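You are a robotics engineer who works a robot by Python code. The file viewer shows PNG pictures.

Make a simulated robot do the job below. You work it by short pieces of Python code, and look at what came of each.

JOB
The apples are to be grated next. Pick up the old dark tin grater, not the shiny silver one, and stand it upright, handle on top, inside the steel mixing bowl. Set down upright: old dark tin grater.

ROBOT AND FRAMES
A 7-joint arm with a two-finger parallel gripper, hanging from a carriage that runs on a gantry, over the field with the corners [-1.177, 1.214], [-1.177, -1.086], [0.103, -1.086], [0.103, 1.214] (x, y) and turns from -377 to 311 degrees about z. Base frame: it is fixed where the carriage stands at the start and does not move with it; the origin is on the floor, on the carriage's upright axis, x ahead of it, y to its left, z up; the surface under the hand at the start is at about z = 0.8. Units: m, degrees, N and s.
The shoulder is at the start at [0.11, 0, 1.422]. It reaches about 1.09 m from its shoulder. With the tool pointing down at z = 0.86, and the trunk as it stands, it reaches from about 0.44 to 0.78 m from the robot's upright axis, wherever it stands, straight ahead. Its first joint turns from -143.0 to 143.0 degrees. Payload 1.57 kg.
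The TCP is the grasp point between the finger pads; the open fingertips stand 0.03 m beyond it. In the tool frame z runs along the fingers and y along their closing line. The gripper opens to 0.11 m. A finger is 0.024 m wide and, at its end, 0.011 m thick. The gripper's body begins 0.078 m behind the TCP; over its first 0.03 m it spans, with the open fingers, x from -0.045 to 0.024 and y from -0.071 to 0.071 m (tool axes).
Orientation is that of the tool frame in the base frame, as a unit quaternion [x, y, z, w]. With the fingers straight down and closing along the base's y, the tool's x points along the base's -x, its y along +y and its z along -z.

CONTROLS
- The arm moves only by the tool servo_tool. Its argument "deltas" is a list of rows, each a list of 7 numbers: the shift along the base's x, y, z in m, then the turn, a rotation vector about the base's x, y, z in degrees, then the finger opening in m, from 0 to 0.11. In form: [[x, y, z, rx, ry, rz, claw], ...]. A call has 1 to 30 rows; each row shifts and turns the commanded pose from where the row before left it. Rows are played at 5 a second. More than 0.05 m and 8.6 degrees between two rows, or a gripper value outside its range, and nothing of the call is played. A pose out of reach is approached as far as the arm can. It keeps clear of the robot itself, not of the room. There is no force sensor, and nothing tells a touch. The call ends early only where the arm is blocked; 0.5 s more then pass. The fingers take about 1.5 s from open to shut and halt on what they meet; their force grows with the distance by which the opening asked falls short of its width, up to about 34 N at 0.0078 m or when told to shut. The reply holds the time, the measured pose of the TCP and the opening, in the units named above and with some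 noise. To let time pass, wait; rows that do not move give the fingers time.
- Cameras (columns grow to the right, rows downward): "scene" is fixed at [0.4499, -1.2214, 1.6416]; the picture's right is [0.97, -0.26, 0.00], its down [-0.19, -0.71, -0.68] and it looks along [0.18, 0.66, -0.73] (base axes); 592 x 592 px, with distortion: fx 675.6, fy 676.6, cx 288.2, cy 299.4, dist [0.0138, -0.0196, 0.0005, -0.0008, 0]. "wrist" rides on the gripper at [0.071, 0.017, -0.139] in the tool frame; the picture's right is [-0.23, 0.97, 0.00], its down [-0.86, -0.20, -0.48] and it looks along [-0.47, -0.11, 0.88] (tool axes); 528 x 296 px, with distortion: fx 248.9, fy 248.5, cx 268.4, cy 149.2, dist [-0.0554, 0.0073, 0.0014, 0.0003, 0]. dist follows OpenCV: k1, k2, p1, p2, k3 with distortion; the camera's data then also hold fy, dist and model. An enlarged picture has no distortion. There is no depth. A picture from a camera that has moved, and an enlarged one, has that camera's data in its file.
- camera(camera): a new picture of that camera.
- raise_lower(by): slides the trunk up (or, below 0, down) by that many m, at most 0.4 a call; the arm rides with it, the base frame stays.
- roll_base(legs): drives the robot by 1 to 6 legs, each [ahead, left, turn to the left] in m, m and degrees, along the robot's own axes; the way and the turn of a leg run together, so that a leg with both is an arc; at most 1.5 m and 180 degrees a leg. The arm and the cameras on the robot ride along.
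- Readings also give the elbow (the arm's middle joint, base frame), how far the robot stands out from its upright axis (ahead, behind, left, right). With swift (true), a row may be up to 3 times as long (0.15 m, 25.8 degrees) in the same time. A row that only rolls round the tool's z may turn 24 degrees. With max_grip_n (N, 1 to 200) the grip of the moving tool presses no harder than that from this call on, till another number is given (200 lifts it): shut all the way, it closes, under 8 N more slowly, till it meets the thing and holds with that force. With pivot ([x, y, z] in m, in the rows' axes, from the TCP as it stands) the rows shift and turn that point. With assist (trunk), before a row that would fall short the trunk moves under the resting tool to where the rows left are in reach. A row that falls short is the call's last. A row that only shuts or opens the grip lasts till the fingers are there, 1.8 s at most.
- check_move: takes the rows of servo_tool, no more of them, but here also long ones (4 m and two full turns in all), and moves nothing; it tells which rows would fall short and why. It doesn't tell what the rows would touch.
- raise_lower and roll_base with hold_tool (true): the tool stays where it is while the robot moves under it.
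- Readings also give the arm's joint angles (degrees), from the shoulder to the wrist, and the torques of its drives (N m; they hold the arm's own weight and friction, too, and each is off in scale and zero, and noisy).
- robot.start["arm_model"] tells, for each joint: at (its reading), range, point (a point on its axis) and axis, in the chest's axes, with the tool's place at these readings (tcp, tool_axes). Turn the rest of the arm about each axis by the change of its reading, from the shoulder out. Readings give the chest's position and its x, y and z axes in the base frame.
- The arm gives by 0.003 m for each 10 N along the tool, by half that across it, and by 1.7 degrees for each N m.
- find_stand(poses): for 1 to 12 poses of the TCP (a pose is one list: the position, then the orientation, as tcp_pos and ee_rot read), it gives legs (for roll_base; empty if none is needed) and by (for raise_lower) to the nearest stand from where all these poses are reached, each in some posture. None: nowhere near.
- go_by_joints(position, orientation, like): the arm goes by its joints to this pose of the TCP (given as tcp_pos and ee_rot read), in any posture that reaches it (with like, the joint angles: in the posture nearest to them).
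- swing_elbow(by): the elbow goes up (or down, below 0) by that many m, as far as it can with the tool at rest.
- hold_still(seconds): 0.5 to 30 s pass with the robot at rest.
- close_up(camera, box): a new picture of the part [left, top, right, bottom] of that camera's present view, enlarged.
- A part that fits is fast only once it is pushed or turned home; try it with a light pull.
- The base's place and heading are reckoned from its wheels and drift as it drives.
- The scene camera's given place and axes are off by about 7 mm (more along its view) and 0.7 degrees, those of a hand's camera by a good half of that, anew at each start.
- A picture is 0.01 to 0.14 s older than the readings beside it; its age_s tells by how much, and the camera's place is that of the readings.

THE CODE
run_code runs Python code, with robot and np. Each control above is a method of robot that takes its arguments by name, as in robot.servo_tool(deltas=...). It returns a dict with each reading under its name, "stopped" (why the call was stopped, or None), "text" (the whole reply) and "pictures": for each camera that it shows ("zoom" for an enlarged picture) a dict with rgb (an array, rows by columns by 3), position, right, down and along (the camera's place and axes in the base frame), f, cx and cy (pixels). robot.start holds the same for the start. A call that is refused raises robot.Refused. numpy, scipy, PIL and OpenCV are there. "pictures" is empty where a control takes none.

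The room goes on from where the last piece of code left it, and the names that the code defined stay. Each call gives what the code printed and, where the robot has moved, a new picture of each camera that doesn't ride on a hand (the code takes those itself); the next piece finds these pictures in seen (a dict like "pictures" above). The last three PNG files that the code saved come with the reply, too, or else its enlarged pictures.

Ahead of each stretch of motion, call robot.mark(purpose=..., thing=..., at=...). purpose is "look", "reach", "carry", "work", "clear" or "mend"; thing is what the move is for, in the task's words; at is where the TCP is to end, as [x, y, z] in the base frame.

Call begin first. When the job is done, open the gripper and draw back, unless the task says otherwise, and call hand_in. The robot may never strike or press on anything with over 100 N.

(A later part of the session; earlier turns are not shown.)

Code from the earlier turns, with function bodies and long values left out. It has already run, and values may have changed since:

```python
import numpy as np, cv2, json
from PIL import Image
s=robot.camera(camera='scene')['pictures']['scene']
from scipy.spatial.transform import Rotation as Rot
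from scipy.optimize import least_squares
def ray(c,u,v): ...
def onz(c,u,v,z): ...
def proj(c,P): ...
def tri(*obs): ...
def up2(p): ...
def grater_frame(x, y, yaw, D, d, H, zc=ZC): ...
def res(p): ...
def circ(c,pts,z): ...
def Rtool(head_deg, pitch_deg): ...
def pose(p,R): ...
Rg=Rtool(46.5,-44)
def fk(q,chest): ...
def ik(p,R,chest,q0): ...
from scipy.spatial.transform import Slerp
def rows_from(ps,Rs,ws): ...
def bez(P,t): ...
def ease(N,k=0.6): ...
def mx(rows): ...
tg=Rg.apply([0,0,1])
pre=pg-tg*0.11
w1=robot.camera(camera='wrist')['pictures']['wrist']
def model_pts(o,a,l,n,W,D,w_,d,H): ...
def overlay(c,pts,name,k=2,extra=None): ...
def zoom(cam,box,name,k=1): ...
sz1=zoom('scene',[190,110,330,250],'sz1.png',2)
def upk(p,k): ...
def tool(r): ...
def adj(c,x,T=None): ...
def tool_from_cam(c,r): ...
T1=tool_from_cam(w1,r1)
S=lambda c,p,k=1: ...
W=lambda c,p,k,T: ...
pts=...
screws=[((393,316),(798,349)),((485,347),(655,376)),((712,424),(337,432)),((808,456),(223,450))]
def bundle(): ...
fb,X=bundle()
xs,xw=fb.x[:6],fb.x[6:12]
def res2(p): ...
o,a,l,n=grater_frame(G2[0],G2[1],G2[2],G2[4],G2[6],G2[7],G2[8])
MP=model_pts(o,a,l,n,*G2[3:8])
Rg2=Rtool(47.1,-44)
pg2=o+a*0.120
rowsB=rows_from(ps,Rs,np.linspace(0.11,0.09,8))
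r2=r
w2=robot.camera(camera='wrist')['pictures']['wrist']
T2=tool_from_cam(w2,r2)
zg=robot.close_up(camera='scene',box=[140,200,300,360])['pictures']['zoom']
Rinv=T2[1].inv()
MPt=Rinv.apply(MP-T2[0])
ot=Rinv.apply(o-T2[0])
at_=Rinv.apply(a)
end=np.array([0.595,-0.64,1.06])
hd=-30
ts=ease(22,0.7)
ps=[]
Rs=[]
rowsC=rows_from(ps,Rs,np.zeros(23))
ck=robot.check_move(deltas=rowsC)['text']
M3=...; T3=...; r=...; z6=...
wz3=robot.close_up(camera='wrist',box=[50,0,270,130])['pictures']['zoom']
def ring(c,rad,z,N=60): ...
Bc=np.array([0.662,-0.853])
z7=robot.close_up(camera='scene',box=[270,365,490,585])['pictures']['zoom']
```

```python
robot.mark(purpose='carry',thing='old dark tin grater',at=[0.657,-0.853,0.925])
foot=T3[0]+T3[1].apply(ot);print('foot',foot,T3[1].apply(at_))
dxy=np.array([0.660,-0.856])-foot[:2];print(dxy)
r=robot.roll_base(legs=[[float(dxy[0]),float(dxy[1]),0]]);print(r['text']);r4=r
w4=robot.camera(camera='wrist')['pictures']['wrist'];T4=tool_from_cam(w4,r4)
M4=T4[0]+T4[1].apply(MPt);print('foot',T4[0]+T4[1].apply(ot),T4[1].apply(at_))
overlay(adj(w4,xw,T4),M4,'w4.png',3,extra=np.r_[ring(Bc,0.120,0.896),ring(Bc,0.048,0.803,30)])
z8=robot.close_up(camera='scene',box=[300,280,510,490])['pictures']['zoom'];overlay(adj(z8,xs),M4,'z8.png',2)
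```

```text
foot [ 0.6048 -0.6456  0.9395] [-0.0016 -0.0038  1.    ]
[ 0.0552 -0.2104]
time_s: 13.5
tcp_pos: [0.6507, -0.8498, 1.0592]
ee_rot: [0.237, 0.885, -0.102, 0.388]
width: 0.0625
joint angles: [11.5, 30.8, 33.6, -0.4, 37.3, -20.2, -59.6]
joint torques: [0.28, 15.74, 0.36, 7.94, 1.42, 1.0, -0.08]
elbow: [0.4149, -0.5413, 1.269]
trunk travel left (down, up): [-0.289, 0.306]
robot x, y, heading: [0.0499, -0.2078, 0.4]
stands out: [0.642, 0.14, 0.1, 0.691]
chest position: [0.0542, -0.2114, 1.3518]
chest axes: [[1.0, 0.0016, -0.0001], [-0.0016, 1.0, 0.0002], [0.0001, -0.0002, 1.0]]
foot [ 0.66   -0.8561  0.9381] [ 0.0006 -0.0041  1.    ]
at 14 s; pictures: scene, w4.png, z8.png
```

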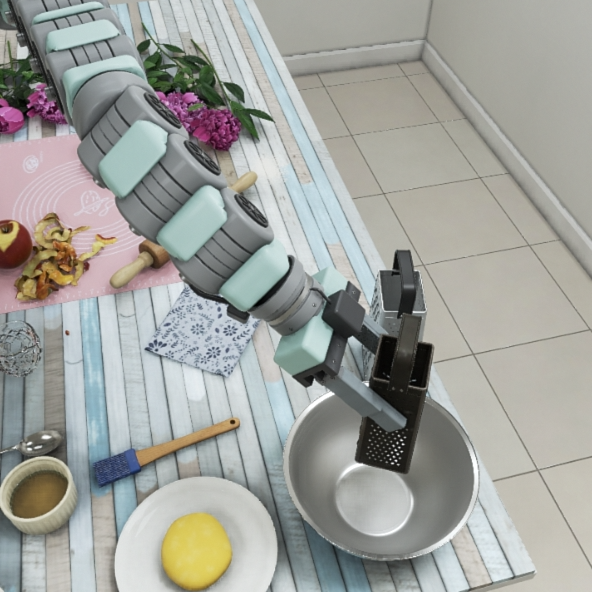

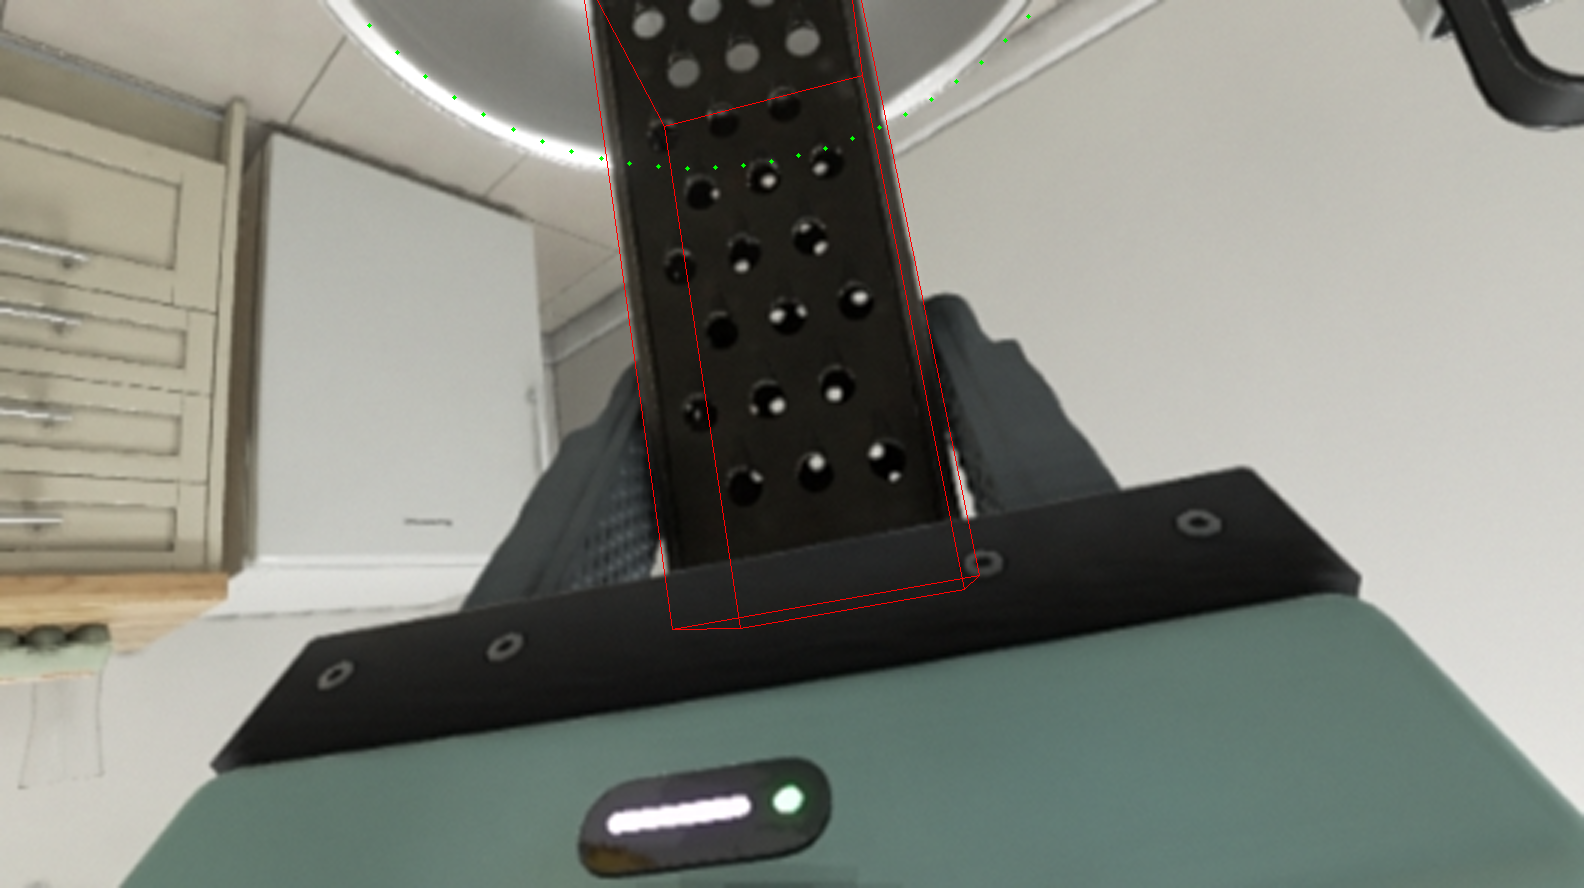

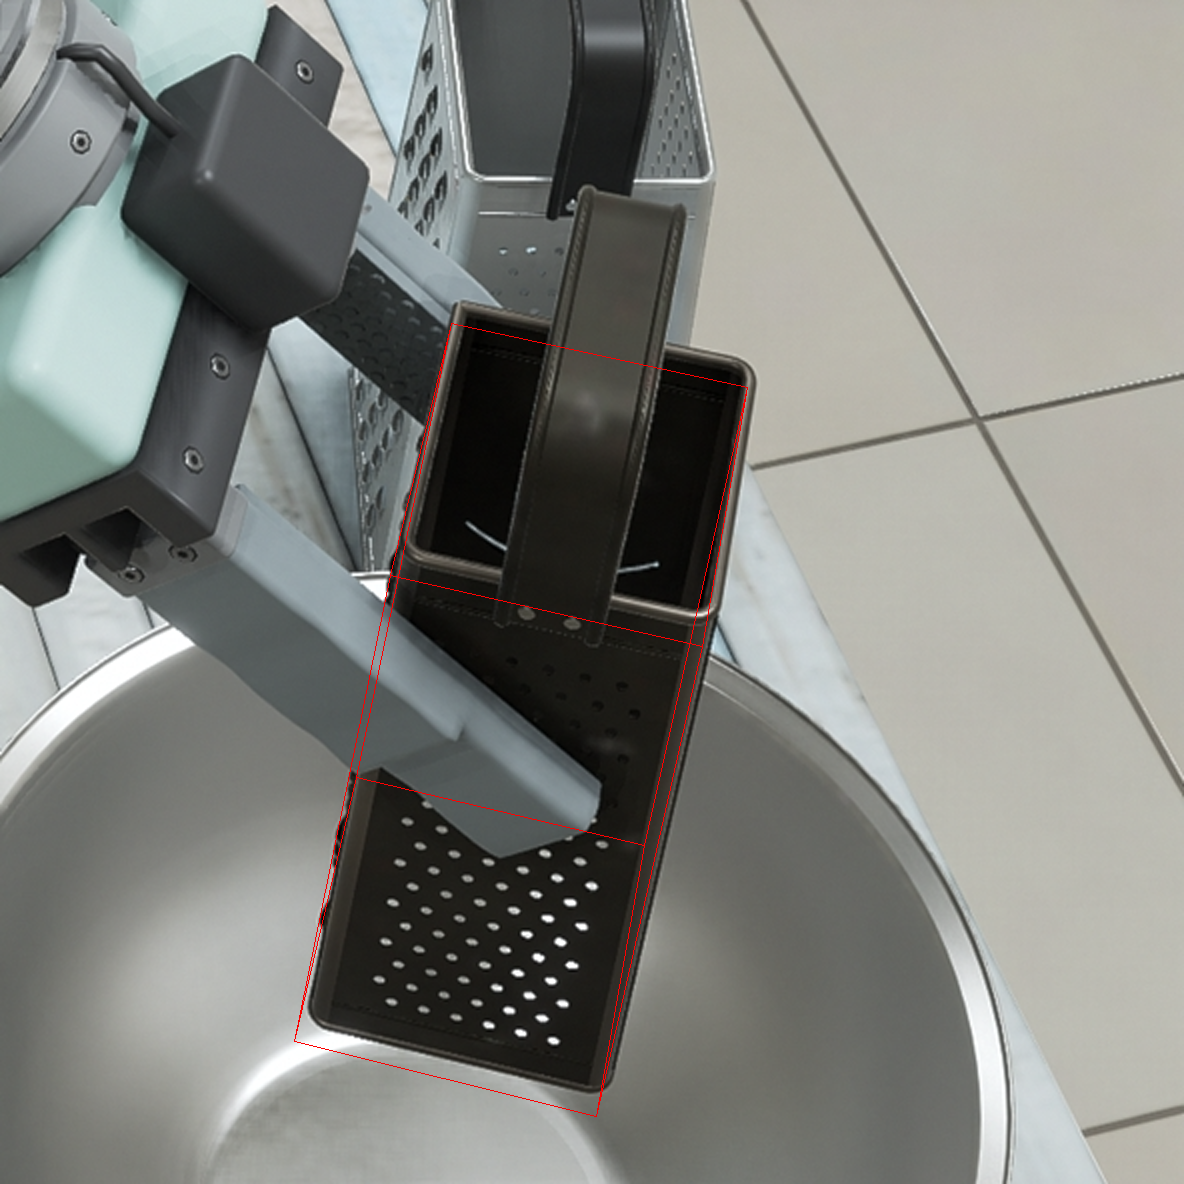

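```python
rim_s=[(71,500),(79,420),(130,303),(250,180),(400,110),(550,90),(700,111),(850,171),(1000,298),(1095,450),(1128,600),(1112,730),(1040,870),(920,972),(800,1022),(660,1042),(500,1026),(350,962),(220,860),(110,690)]
rim_w3=[(256,530),(272,468),(330,400),(450,332),(600,297),(750,285),(900,293),(1050,328),(290,625),(380,715),(500,778),(650,820),(850,837),(1000,828),(1140,802)]
rim_w4=[(323,3),(380,62),(450,114),(520,147),(600,168),(900,114),(970,62),(1025,5)]
flo_s=[(372,705),(385,635),(440,574),(530,552),(620,570),(700,635),(740,730),(722,820),(660,878),(580,897),(490,878),(410,810)]
flo_w3=[(686,312),(740,365),(810,401),(885,413),(960,408),(1015,384),(1042,345)]
front=[(sz1,T1,[(393,316),(485,347),(712,424),(808,456)]),(zg,T2,[(485,130),(565,160),(764,234),(847,266)])]
rear=[(z6,T3,[(372,113),None,(263,330),(228,399)]),(z8,T4,[(305,71),None,(220,366),(194,459)])]
names=list(pts)
def rs(x):
    xs,xw,sc,dr,bw=x[:6],x[6:12],x[12:17],x[17:19],x[19:25];Xp=x[25:].reshape(-1,3);r=[]
    r+=list(xs[:3]/0.006)+list(xs[3:]/np.radians(0.5))+list(xw[:3]/0.003)+list(xw[3:]/np.radians(0.3))+list(dr/0.002)
    d3=np.r_[dr,0]
    for k,P in zip(names,Xp):
        for ty,c,uv,T in pts[k]:
            cc=adj(c,xs) if ty=='s' else adj(c,xw,T)
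            r+=list((proj(cc,P)[0]-uv)/max(0.7,c['f']*(0.0005 if ty=='s' else 0.004)))
    ys=[sc[2],sc[3],-sc[3],-sc[2]]
    r+=[(sc[0]-0.024)/0.001,(sc[4]+sc[0])/0.002]
    for i,(a_,b_) in enumerate(screws):
        r+=list((proj(adj(w1,xw,T1),T1[0]+T1[1].apply([sc[0],ys[i],sc[1]]))[0]-upk(b_,2))/1.0)
    for lst,xx in((front,sc[0]),(rear,sc[4])):
        for c,T,uvs in lst:
            for i,uv in enumerate(uvs):
                if uv: r+=list((proj(adj(c,xs),T[0]+(d3 if T is T4 else 0)+T[1].apply([xx,ys[i],sc[1]]))[0]-upk(uv,2))/(c['f']*0.001))
    cs,c3,c4=adj(z7,xs),adj(wz3,xw,T3),adj(w4,xw,T4);c4['position']=c4['position']+d3
    for c,L,k,z,rad,sg in((cs,rim_s,2,bw[2],bw[3],0.001),(c3,rim_w3,3,bw[2],bw[3],0.003),(c4,rim_w4,3,bw[2],bw[3],0.003),(cs,flo_s,2,bw[4],bw[5],0.001),(c3,flo_w3,3,bw[4],bw[5],0.003)):
        for uv in L:r.append((np.linalg.norm(onz(c,*upk(uv,k),z)[:2]-bw[:2])-rad)/sg)
    return np.array(r)
x0=np.r_[xs,xw,fb.x[12:16],-0.024,0,0,0.66,-0.856,0.896,0.12,0.803,0.045,fb.x[16:]]
f2=least_squares(rs,x0,x_scale=0.01);x=f2.x
print('scene',x[:3],np.degrees(x[3:6]),'wrist',x[6:9],np.degrees(x[9:12]),'screws',x[12:17],'drift',x[17:19],'bowl',x[19:25],f2.cost,np.abs(f2.fun).max())
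print(np.sqrt(np.diag(np.linalg.inv(f2.jac.T@f2.jac)))[17:25])
X2=dict(zip(names,x[25:].reshape(-1,3)));print({k:X2[k] for k in('fA','fB','cc','tl','sv','br')})
xs2,xw2,dr2,bw=x[:6],x[6:12],np.r_[x[17:19],0],x[19:25]
print('table',X2['sv'][2])
overlay(adj(z8,xs2),M4+dr2,'z8b.png',2,extra=ring(bw[:2],bw[5],bw[4],30));overlay(adj(zg,xs2),MP,'zgb.png',2)
```

```text
scene [-0.0044 -0.0044  0.0007] [-0.3185 -0.0731  0.5557] wrist [-0.0018  0.0015 -0.0065] [0.1957 0.094  0.0348] screws [ 0.0234 -0.088   0.0457  0.0251 -0.0221] drift [0.0007 0.0014] bowl [ 0.6598 -0.8558  0.9     0.119   0.8022  0.0455] 18.74959788295724 2.1648493170410466
[0.0008 0.0011 0.001  0.0015 0.0013 0.0005 0.0018 0.0004]
{'fA': array([ 0.4992, -0.5648,  0.8063]), 'fB': array([ 0.5316, -0.5283,  0.8066]), 'cc': array([ 0.6513, -0.4252,  0.804 ]), 'tl': array([ 0.5371, -0.3996,  0.8598]), 'sv': array([ 0.7291, -0.6072,  0.8014]), 'br': array([ 0.5035, -0.6984,  0.8086])}
table 0.8013728925027414
at 14 s; pictures: z8b.png, zgb.png
```

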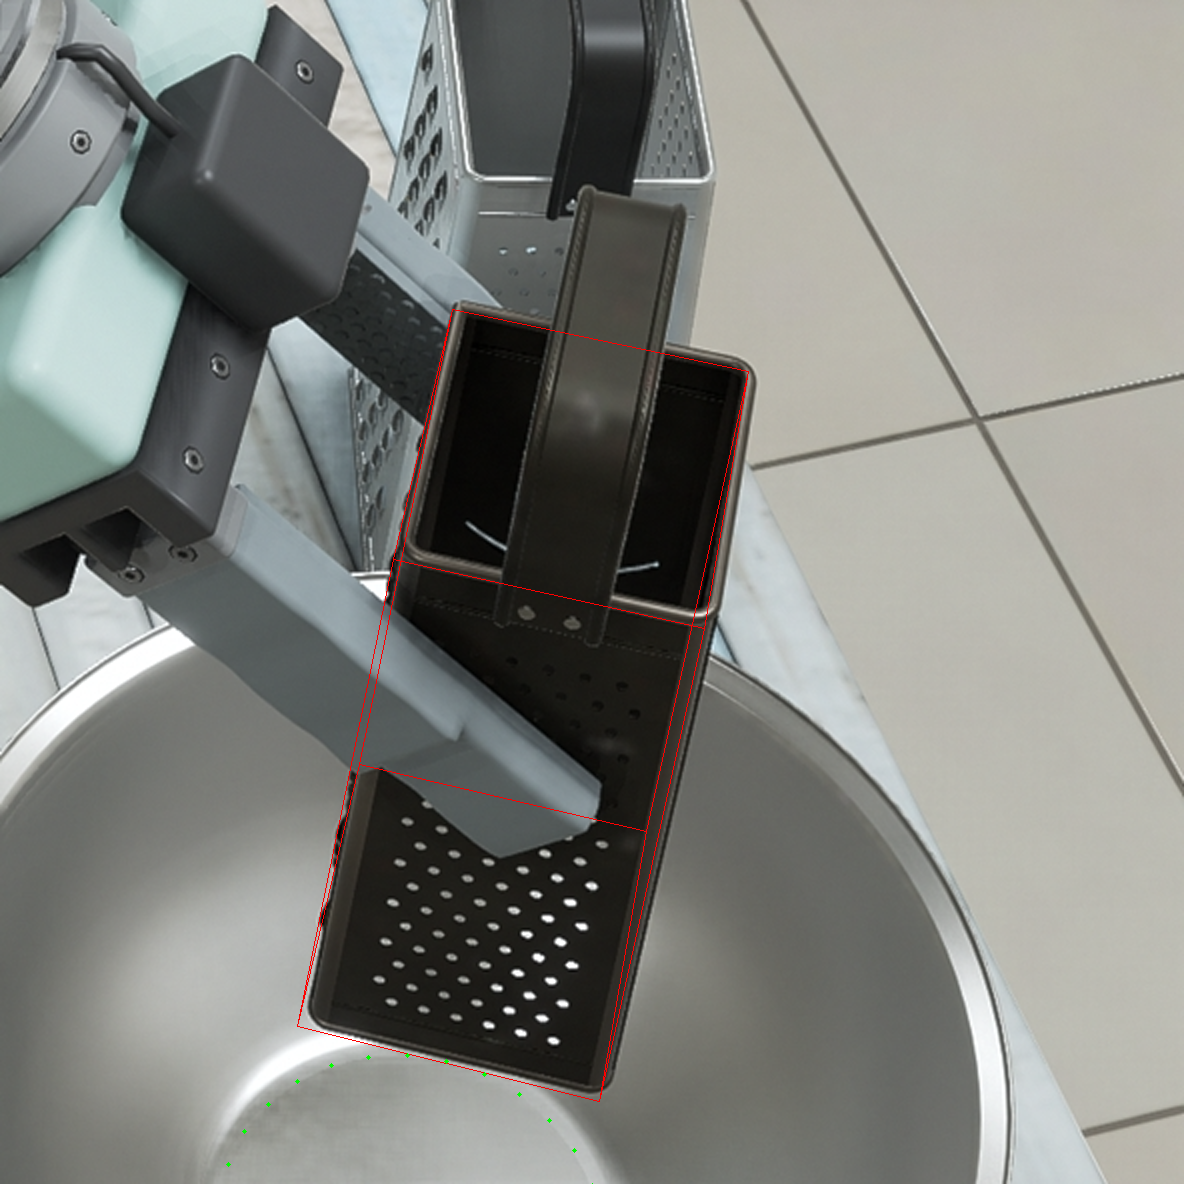

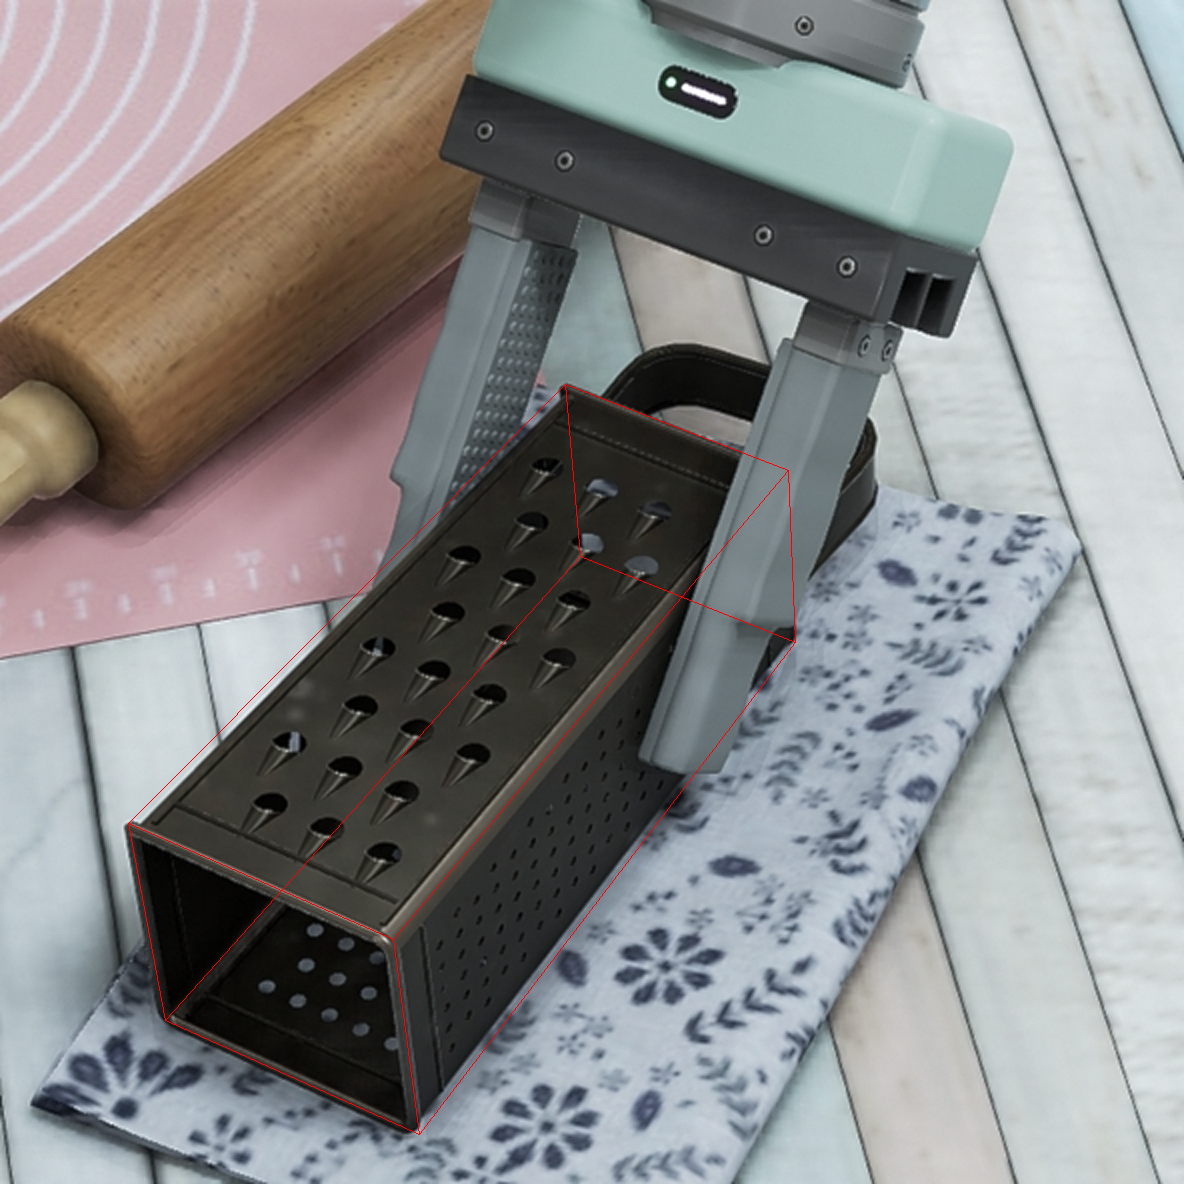

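```python
d=np.array([-0.0022,-0.0014,0.810-0.9381])
ts=ease(9,0.9);rowsD=[[*map(float,d*(ts[i+1]-ts[i])),0,0,0,0.0] for i in range(9)]
ck=robot.check_move(deltas=rowsD+[[0,0,-0.01,0,0,0,0],[-0.06,0.035,0.06,0,0,0,0.1],[-0.04,0.02,0.06,0,0,0,0.1]])['text'];print(ck)
if 'every row' in ck:
    robot.mark(purpose='carry',thing='old dark tin grater',at=[0.6485,-0.8512,0.923])
    r=robot.servo_tool(deltas=rowsD);print(r['text']);r5=r
    w5=robot.camera(camera='wrist')['pictures']['wrist'];T5=tool_from_cam(w5,r5)
    M5=T5[0]+T5[1].apply(MPt)+dr2;print('foot',T5[0]+T5[1].apply(ot)+dr2,T5[1].apply(at_))
    c5=adj(w5,xw2,T5);c5['position']=c5['position']+dr2
    overlay(c5,M5,'w5.png',3,extra=np.r_[ring(bw[:2],bw[3],bw[2]),ring(bw[:2],bw[5],bw[4],30)])
    z9=robot.close_up(camera='scene',box=[300,380,460,540])['pictures']['zoom'];overlay(adj(z9,xs2),M5,'z9.png',2,extra=ring(bw[:2],bw[5],bw[4],30))
```

```text
every row is in reach
time_s: 15.8
tcp_pos: [0.649, -0.8505, 0.9316]
ee_rot: [0.237, 0.885, -0.102, 0.388]
width: 0.0625
joint angles: [20.1, 26.0, 27.1, -1.6, 54.6, -16.4, -67.7]
joint torques: [0.48, 18.13, 4.57, 8.01, 1.28, 0.7, -0.09]
elbow: [0.4076, -0.5563, 1.183]
joints allow a turn about the tool's z of: [280.0, -130.0]
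trunk travel left (down, up): [-0.289, 0.306]
robot x, y, heading: [0.0532, -0.2112, 0.0]
stands out: [0.64, 0.14, 0.1, 0.692]
chest position: [0.0551, -0.2111, 1.3512]
chest axes: [[1.0, 0.0015, -0.0001], [-0.0015, 1.0, 0.0001], [0.0001, -0.0001, 1.0]]
foot [ 0.6591 -0.8553  0.8105] [-0.0002 -0.0056  1.    ]
at 16 s; pictures: scene, w5.png, z9.png
```

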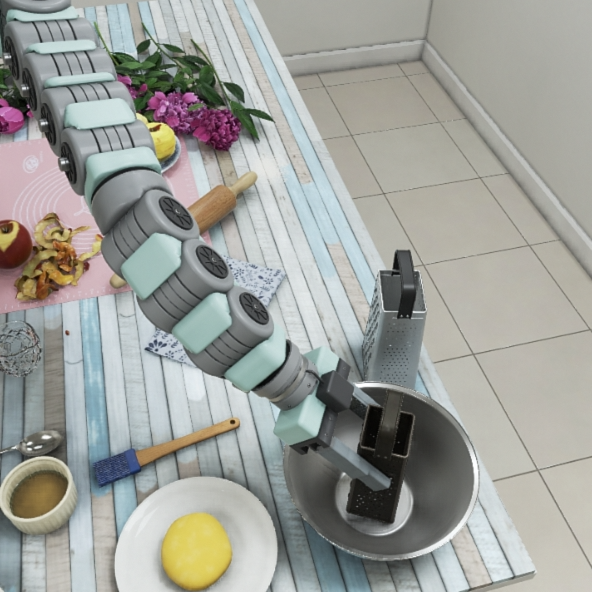

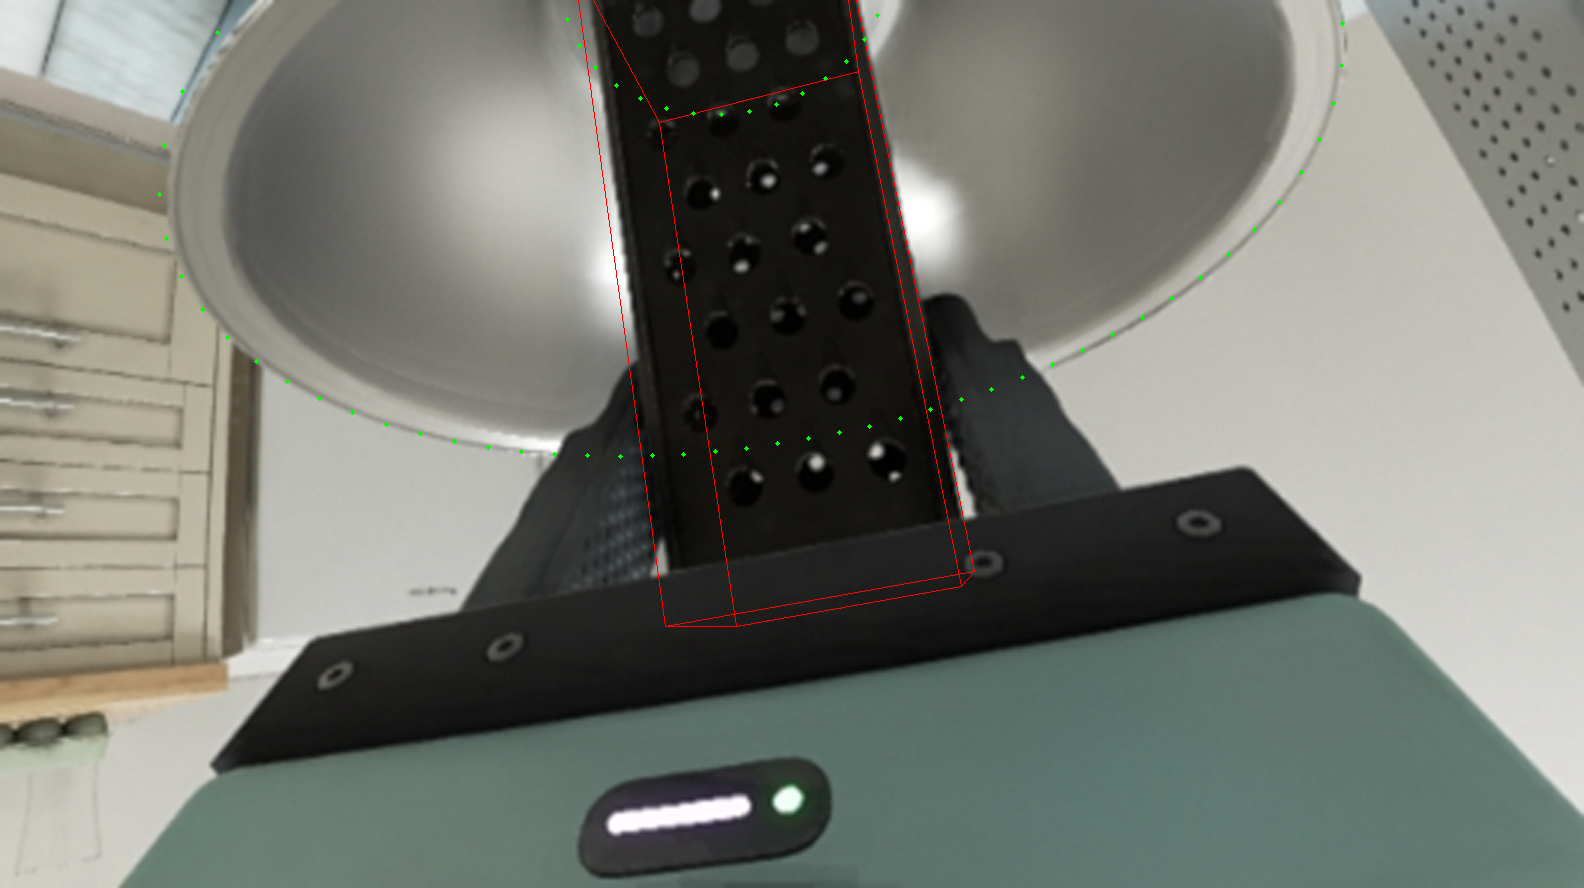

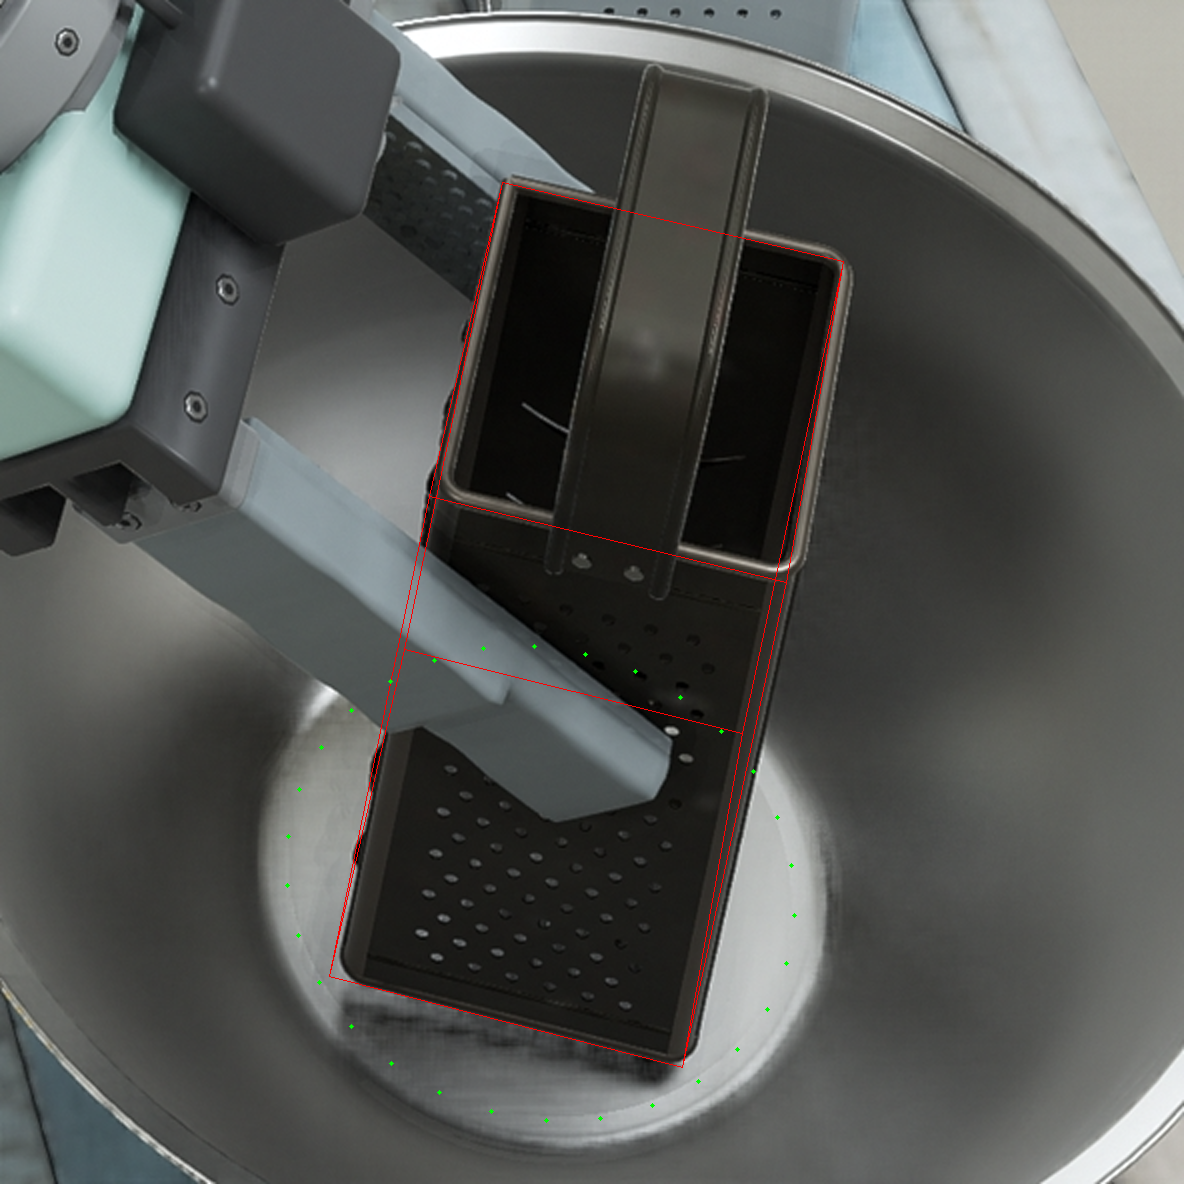

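```python
robot.mark(purpose='carry',thing='old dark tin grater',at=[0.649,-0.851,0.9235])
r=robot.servo_tool(deltas=[[-0.0003,-0.0002,-0.004,0,0,0,0],[-0.0002,-0.0001,-0.0027,0,0,0,0],[0,0,-0.0013,0,0,0,0]]);print(r['text']);r6=r
w6=robot.camera(camera='wrist')['pictures']['wrist'];T6=tool_from_cam(w6,r6)
M6=T6[0]+T6[1].apply(MPt)+dr2;print('foot',T6[0]+T6[1].apply(ot)+dr2,T6[1].apply(at_))
z10=robot.close_up(camera='scene',box=[300,380,460,540])['pictures']['zoom'];overlay(adj(z10,xs2),M6,'z10.png',2)
z11=zoom('scene',[325,460,425,560],'z11.png',2)
```

```text
time_s: 16.6
tcp_pos: [0.6492, -0.8514, 0.9264]
ee_rot: [0.237, 0.885, -0.102, 0.388]
width: 0.0625
joint angles: [21.0, 25.6, 26.5, -1.5, 55.3, -16.3, -67.7]
joint torques: [0.97, 13.2, 4.78, 2.11, 0.9, 0.61, -0.21]
elbow: [0.4075, -0.5583, 1.1787]
joints allow a turn about the tool's z of: [280.0, -130.0]
trunk travel left (down, up): [-0.289, 0.306]
robot x, y, heading: [0.0532, -0.2112, 0.0]
stands out: [0.64, 0.14, 0.1, 0.692]
chest position: [0.0553, -0.2112, 1.3513]
chest axes: [[1.0, 0.0016, 0.0001], [-0.0016, 1.0, 0.0], [-0.0001, 0.0, 1.0]]
foot [ 0.6594 -0.8566  0.8053] [-0.0012 -0.0025  1.    ]
z11.png (592, 592, 3) 4002.3 -217.9 -947.9
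at 17 s; pictures: scene, z10.png, z11.png
```

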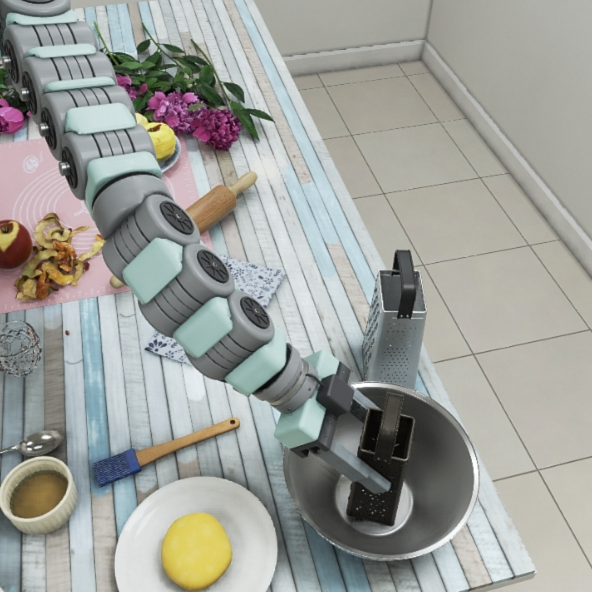

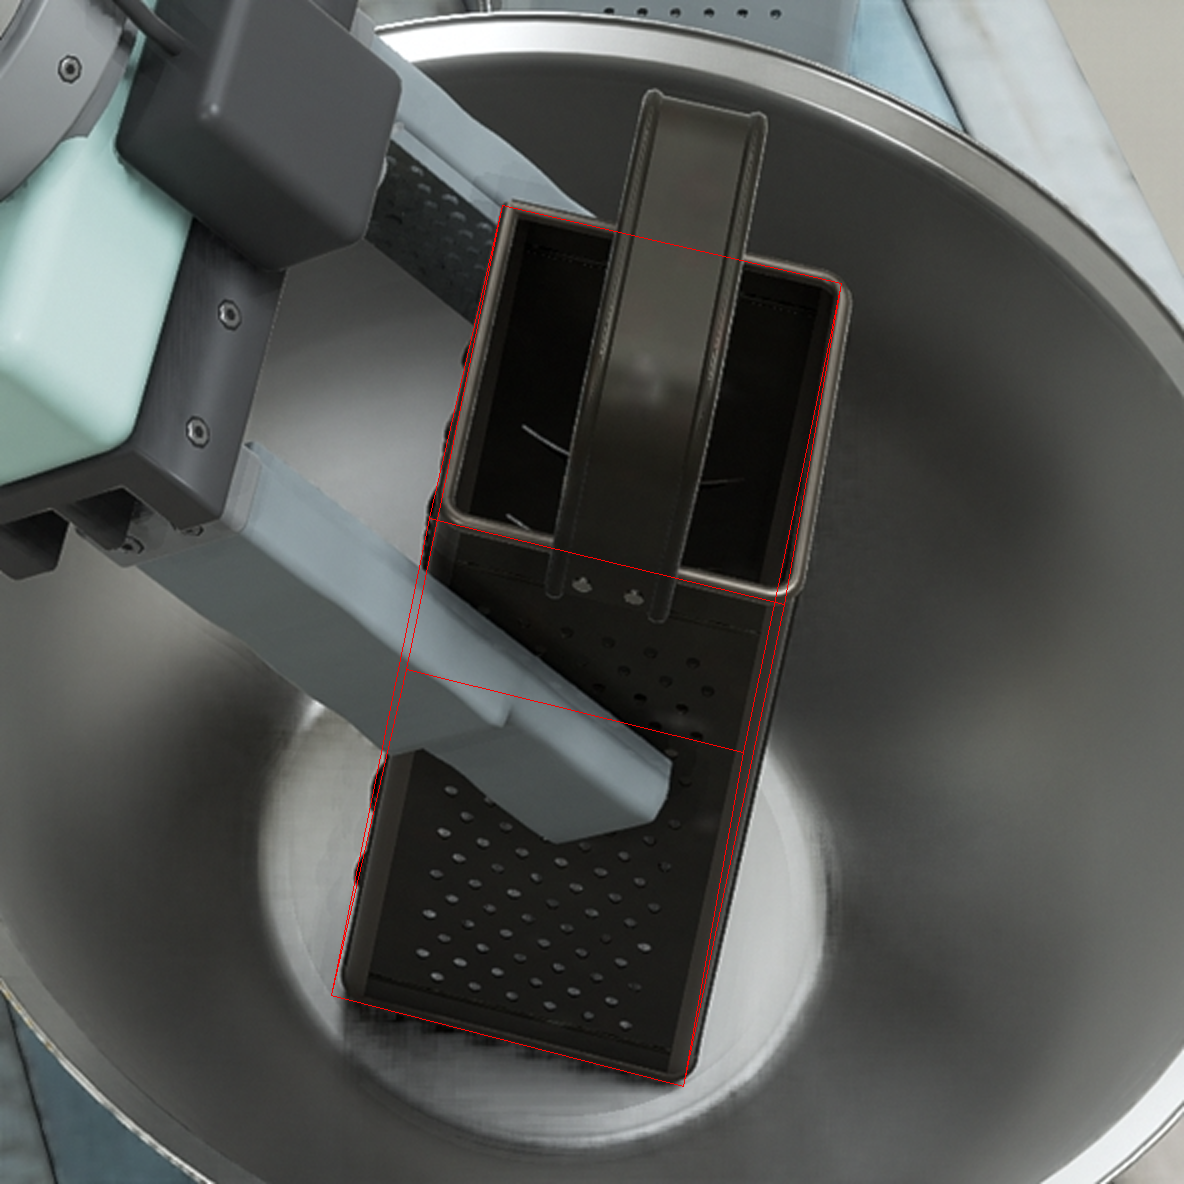

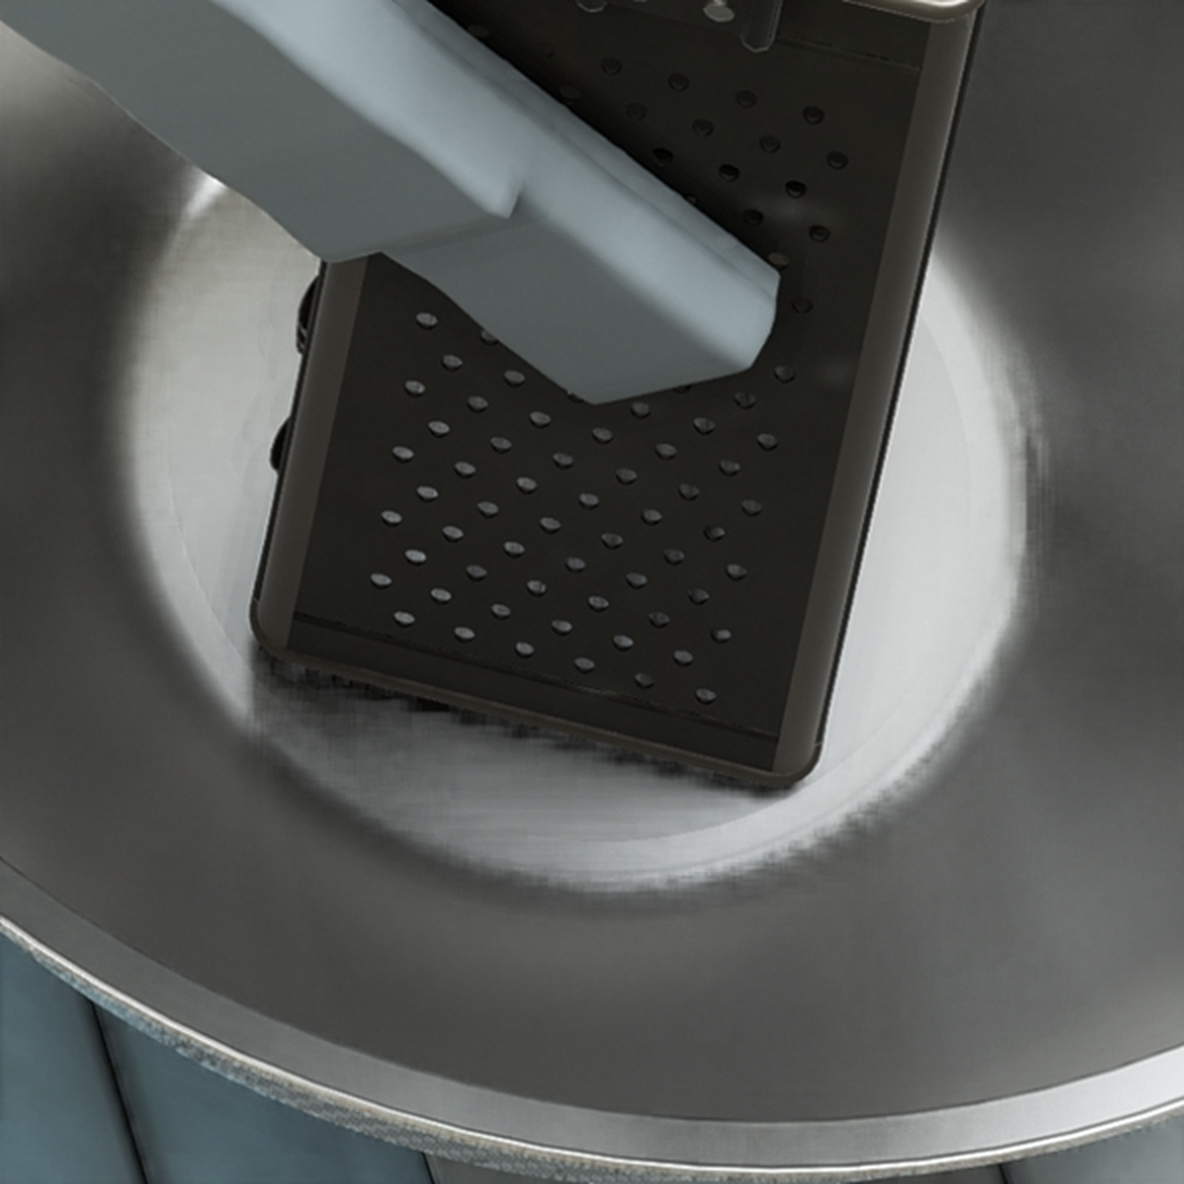

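```python
tp=T6[1].apply([0,0,1]);pA=T6[0];pE=pA-tp*0.13+[0,0,0.04]
ts=ease(8,0.8);ps=[bez([pA,pA-tp*0.09,pE],t) for t in ts]
rowsE=[[0,0,0,0,0,0,0.10]]+rows_from(ps,[T6[1]]*9,np.linspace(0.10,0.11,9));print(mx(rowsE),pE)
ck=robot.check_move(deltas=rowsE)['text'];print(ck)
if 'every row' in ck:
    robot.mark(purpose='clear',thing='old dark tin grater',at=[float(v) for v in pE])
    r=robot.servo_tool(deltas=rowsE);print(r['text']);r7=r
    w7=robot.camera(camera='wrist')['pictures']['wrist'];T7=tool_from_cam(w7,r7)
    c7=adj(w7,xw2,T7);c7['position']=c7['position']+dr2
    overlay(c7,M6,'w7.png',2)
    z12=robot.close_up(camera='scene',box=[270,365,490,585])['pictures']['zoom'];overlay(adj(z12,xs2),M6,'z12.png',2,extra=ring(bw[:2],bw[3],bw[2]))
    s7=robot.camera(camera='scene')['pictures']['scene']
    Image.fromarray(np.hstack([s['rgb'],s7['rgb']])).save('cmp.png')
```

```text
(np.float64(0.029), np.float64(0.0)) [ 0.5662 -0.8039  1.0544]
every row is in reach
time_s: 20.8
tcp_pos: [0.5647, -0.8044, 1.0511]
ee_rot: [0.237, 0.884, -0.103, 0.389]
width: 0.1098
joint angles: [31.5, 13.7, 34.7, 17.8, 73.5, -26.0, -19.1]
joint torques: [0.72, 13.57, 7.94, 2.62, 0.67, 0.81, -0.17]
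elbow: [0.2611, -0.5509, 1.154]
joints allow a turn about the tool's z of: [190.0, -150.0]
trunk travel left (down, up): [-0.289, 0.306]
robot x, y, heading: [0.0532, -0.2112, 0.0]
stands out: [0.568, 0.14, 0.104, 0.666]
chest position: [0.0543, -0.2119, 1.3493]
chest axes: [[1.0, 0.0015, 0.0], [-0.0015, 1.0, 0.0], [0.0, 0.0, 1.0]]
at 21 s; pictures: scene, w7.png, z12.png, cmp.png
```

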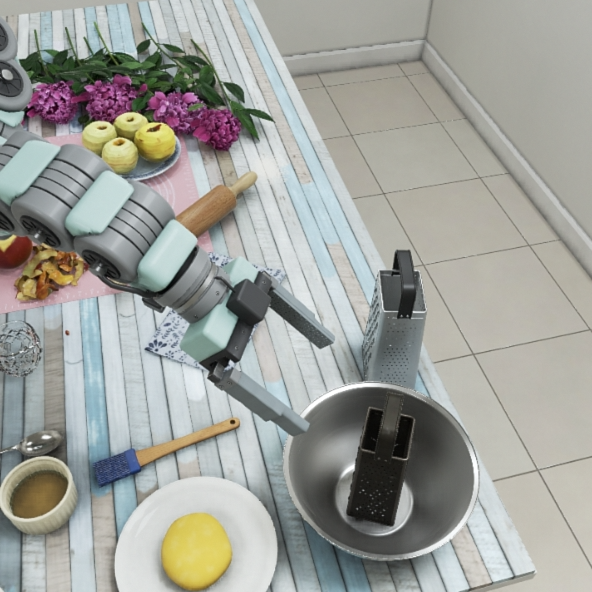

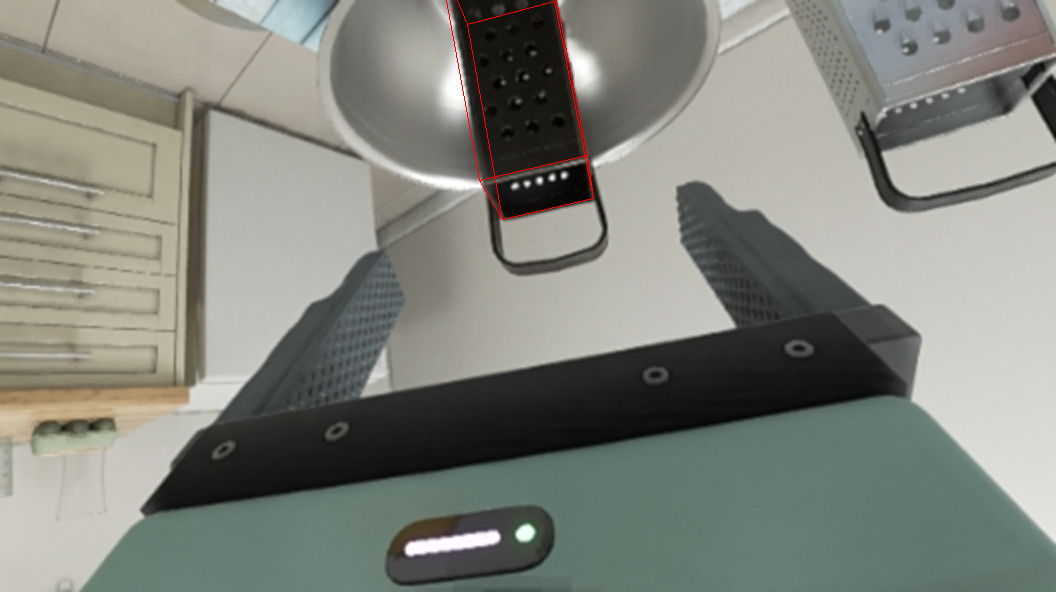

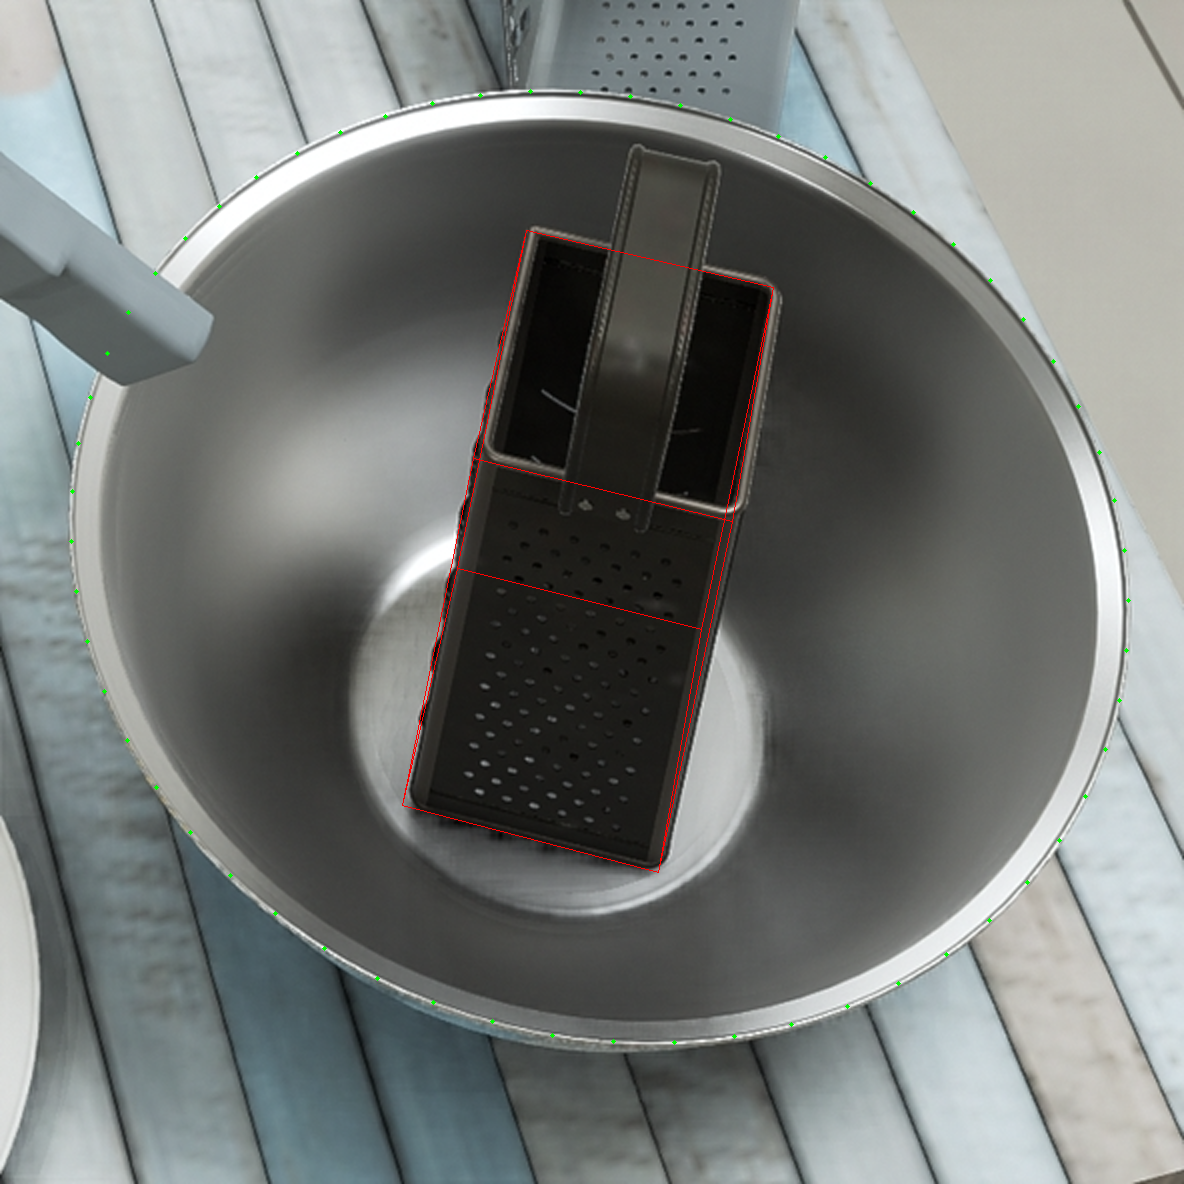

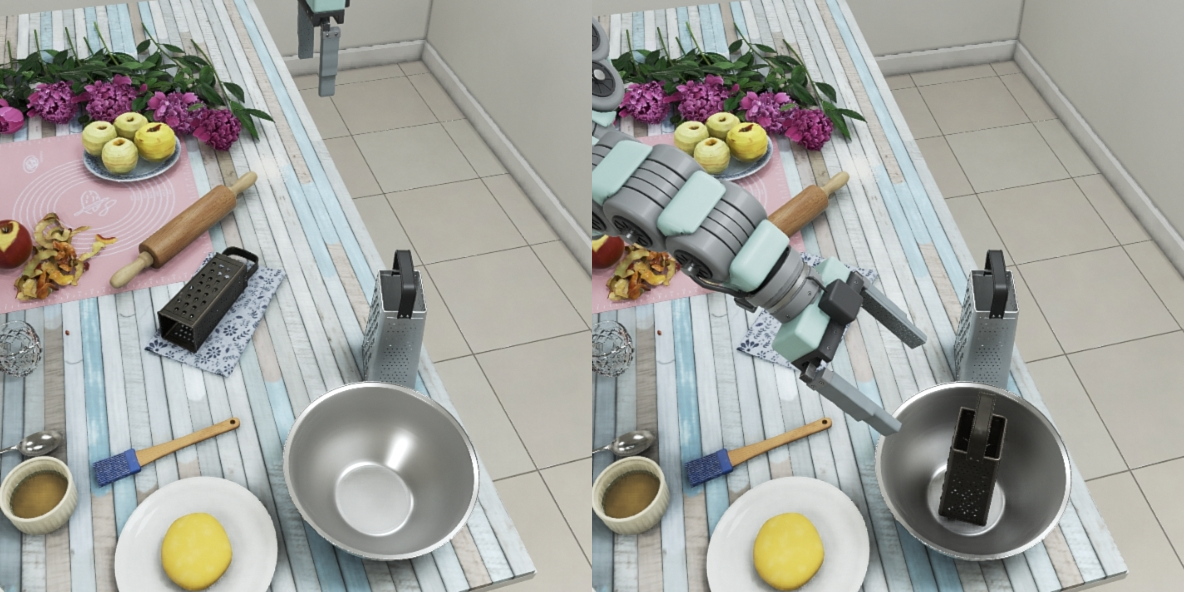

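Request:
hand_in()

```text
Handed in.
```

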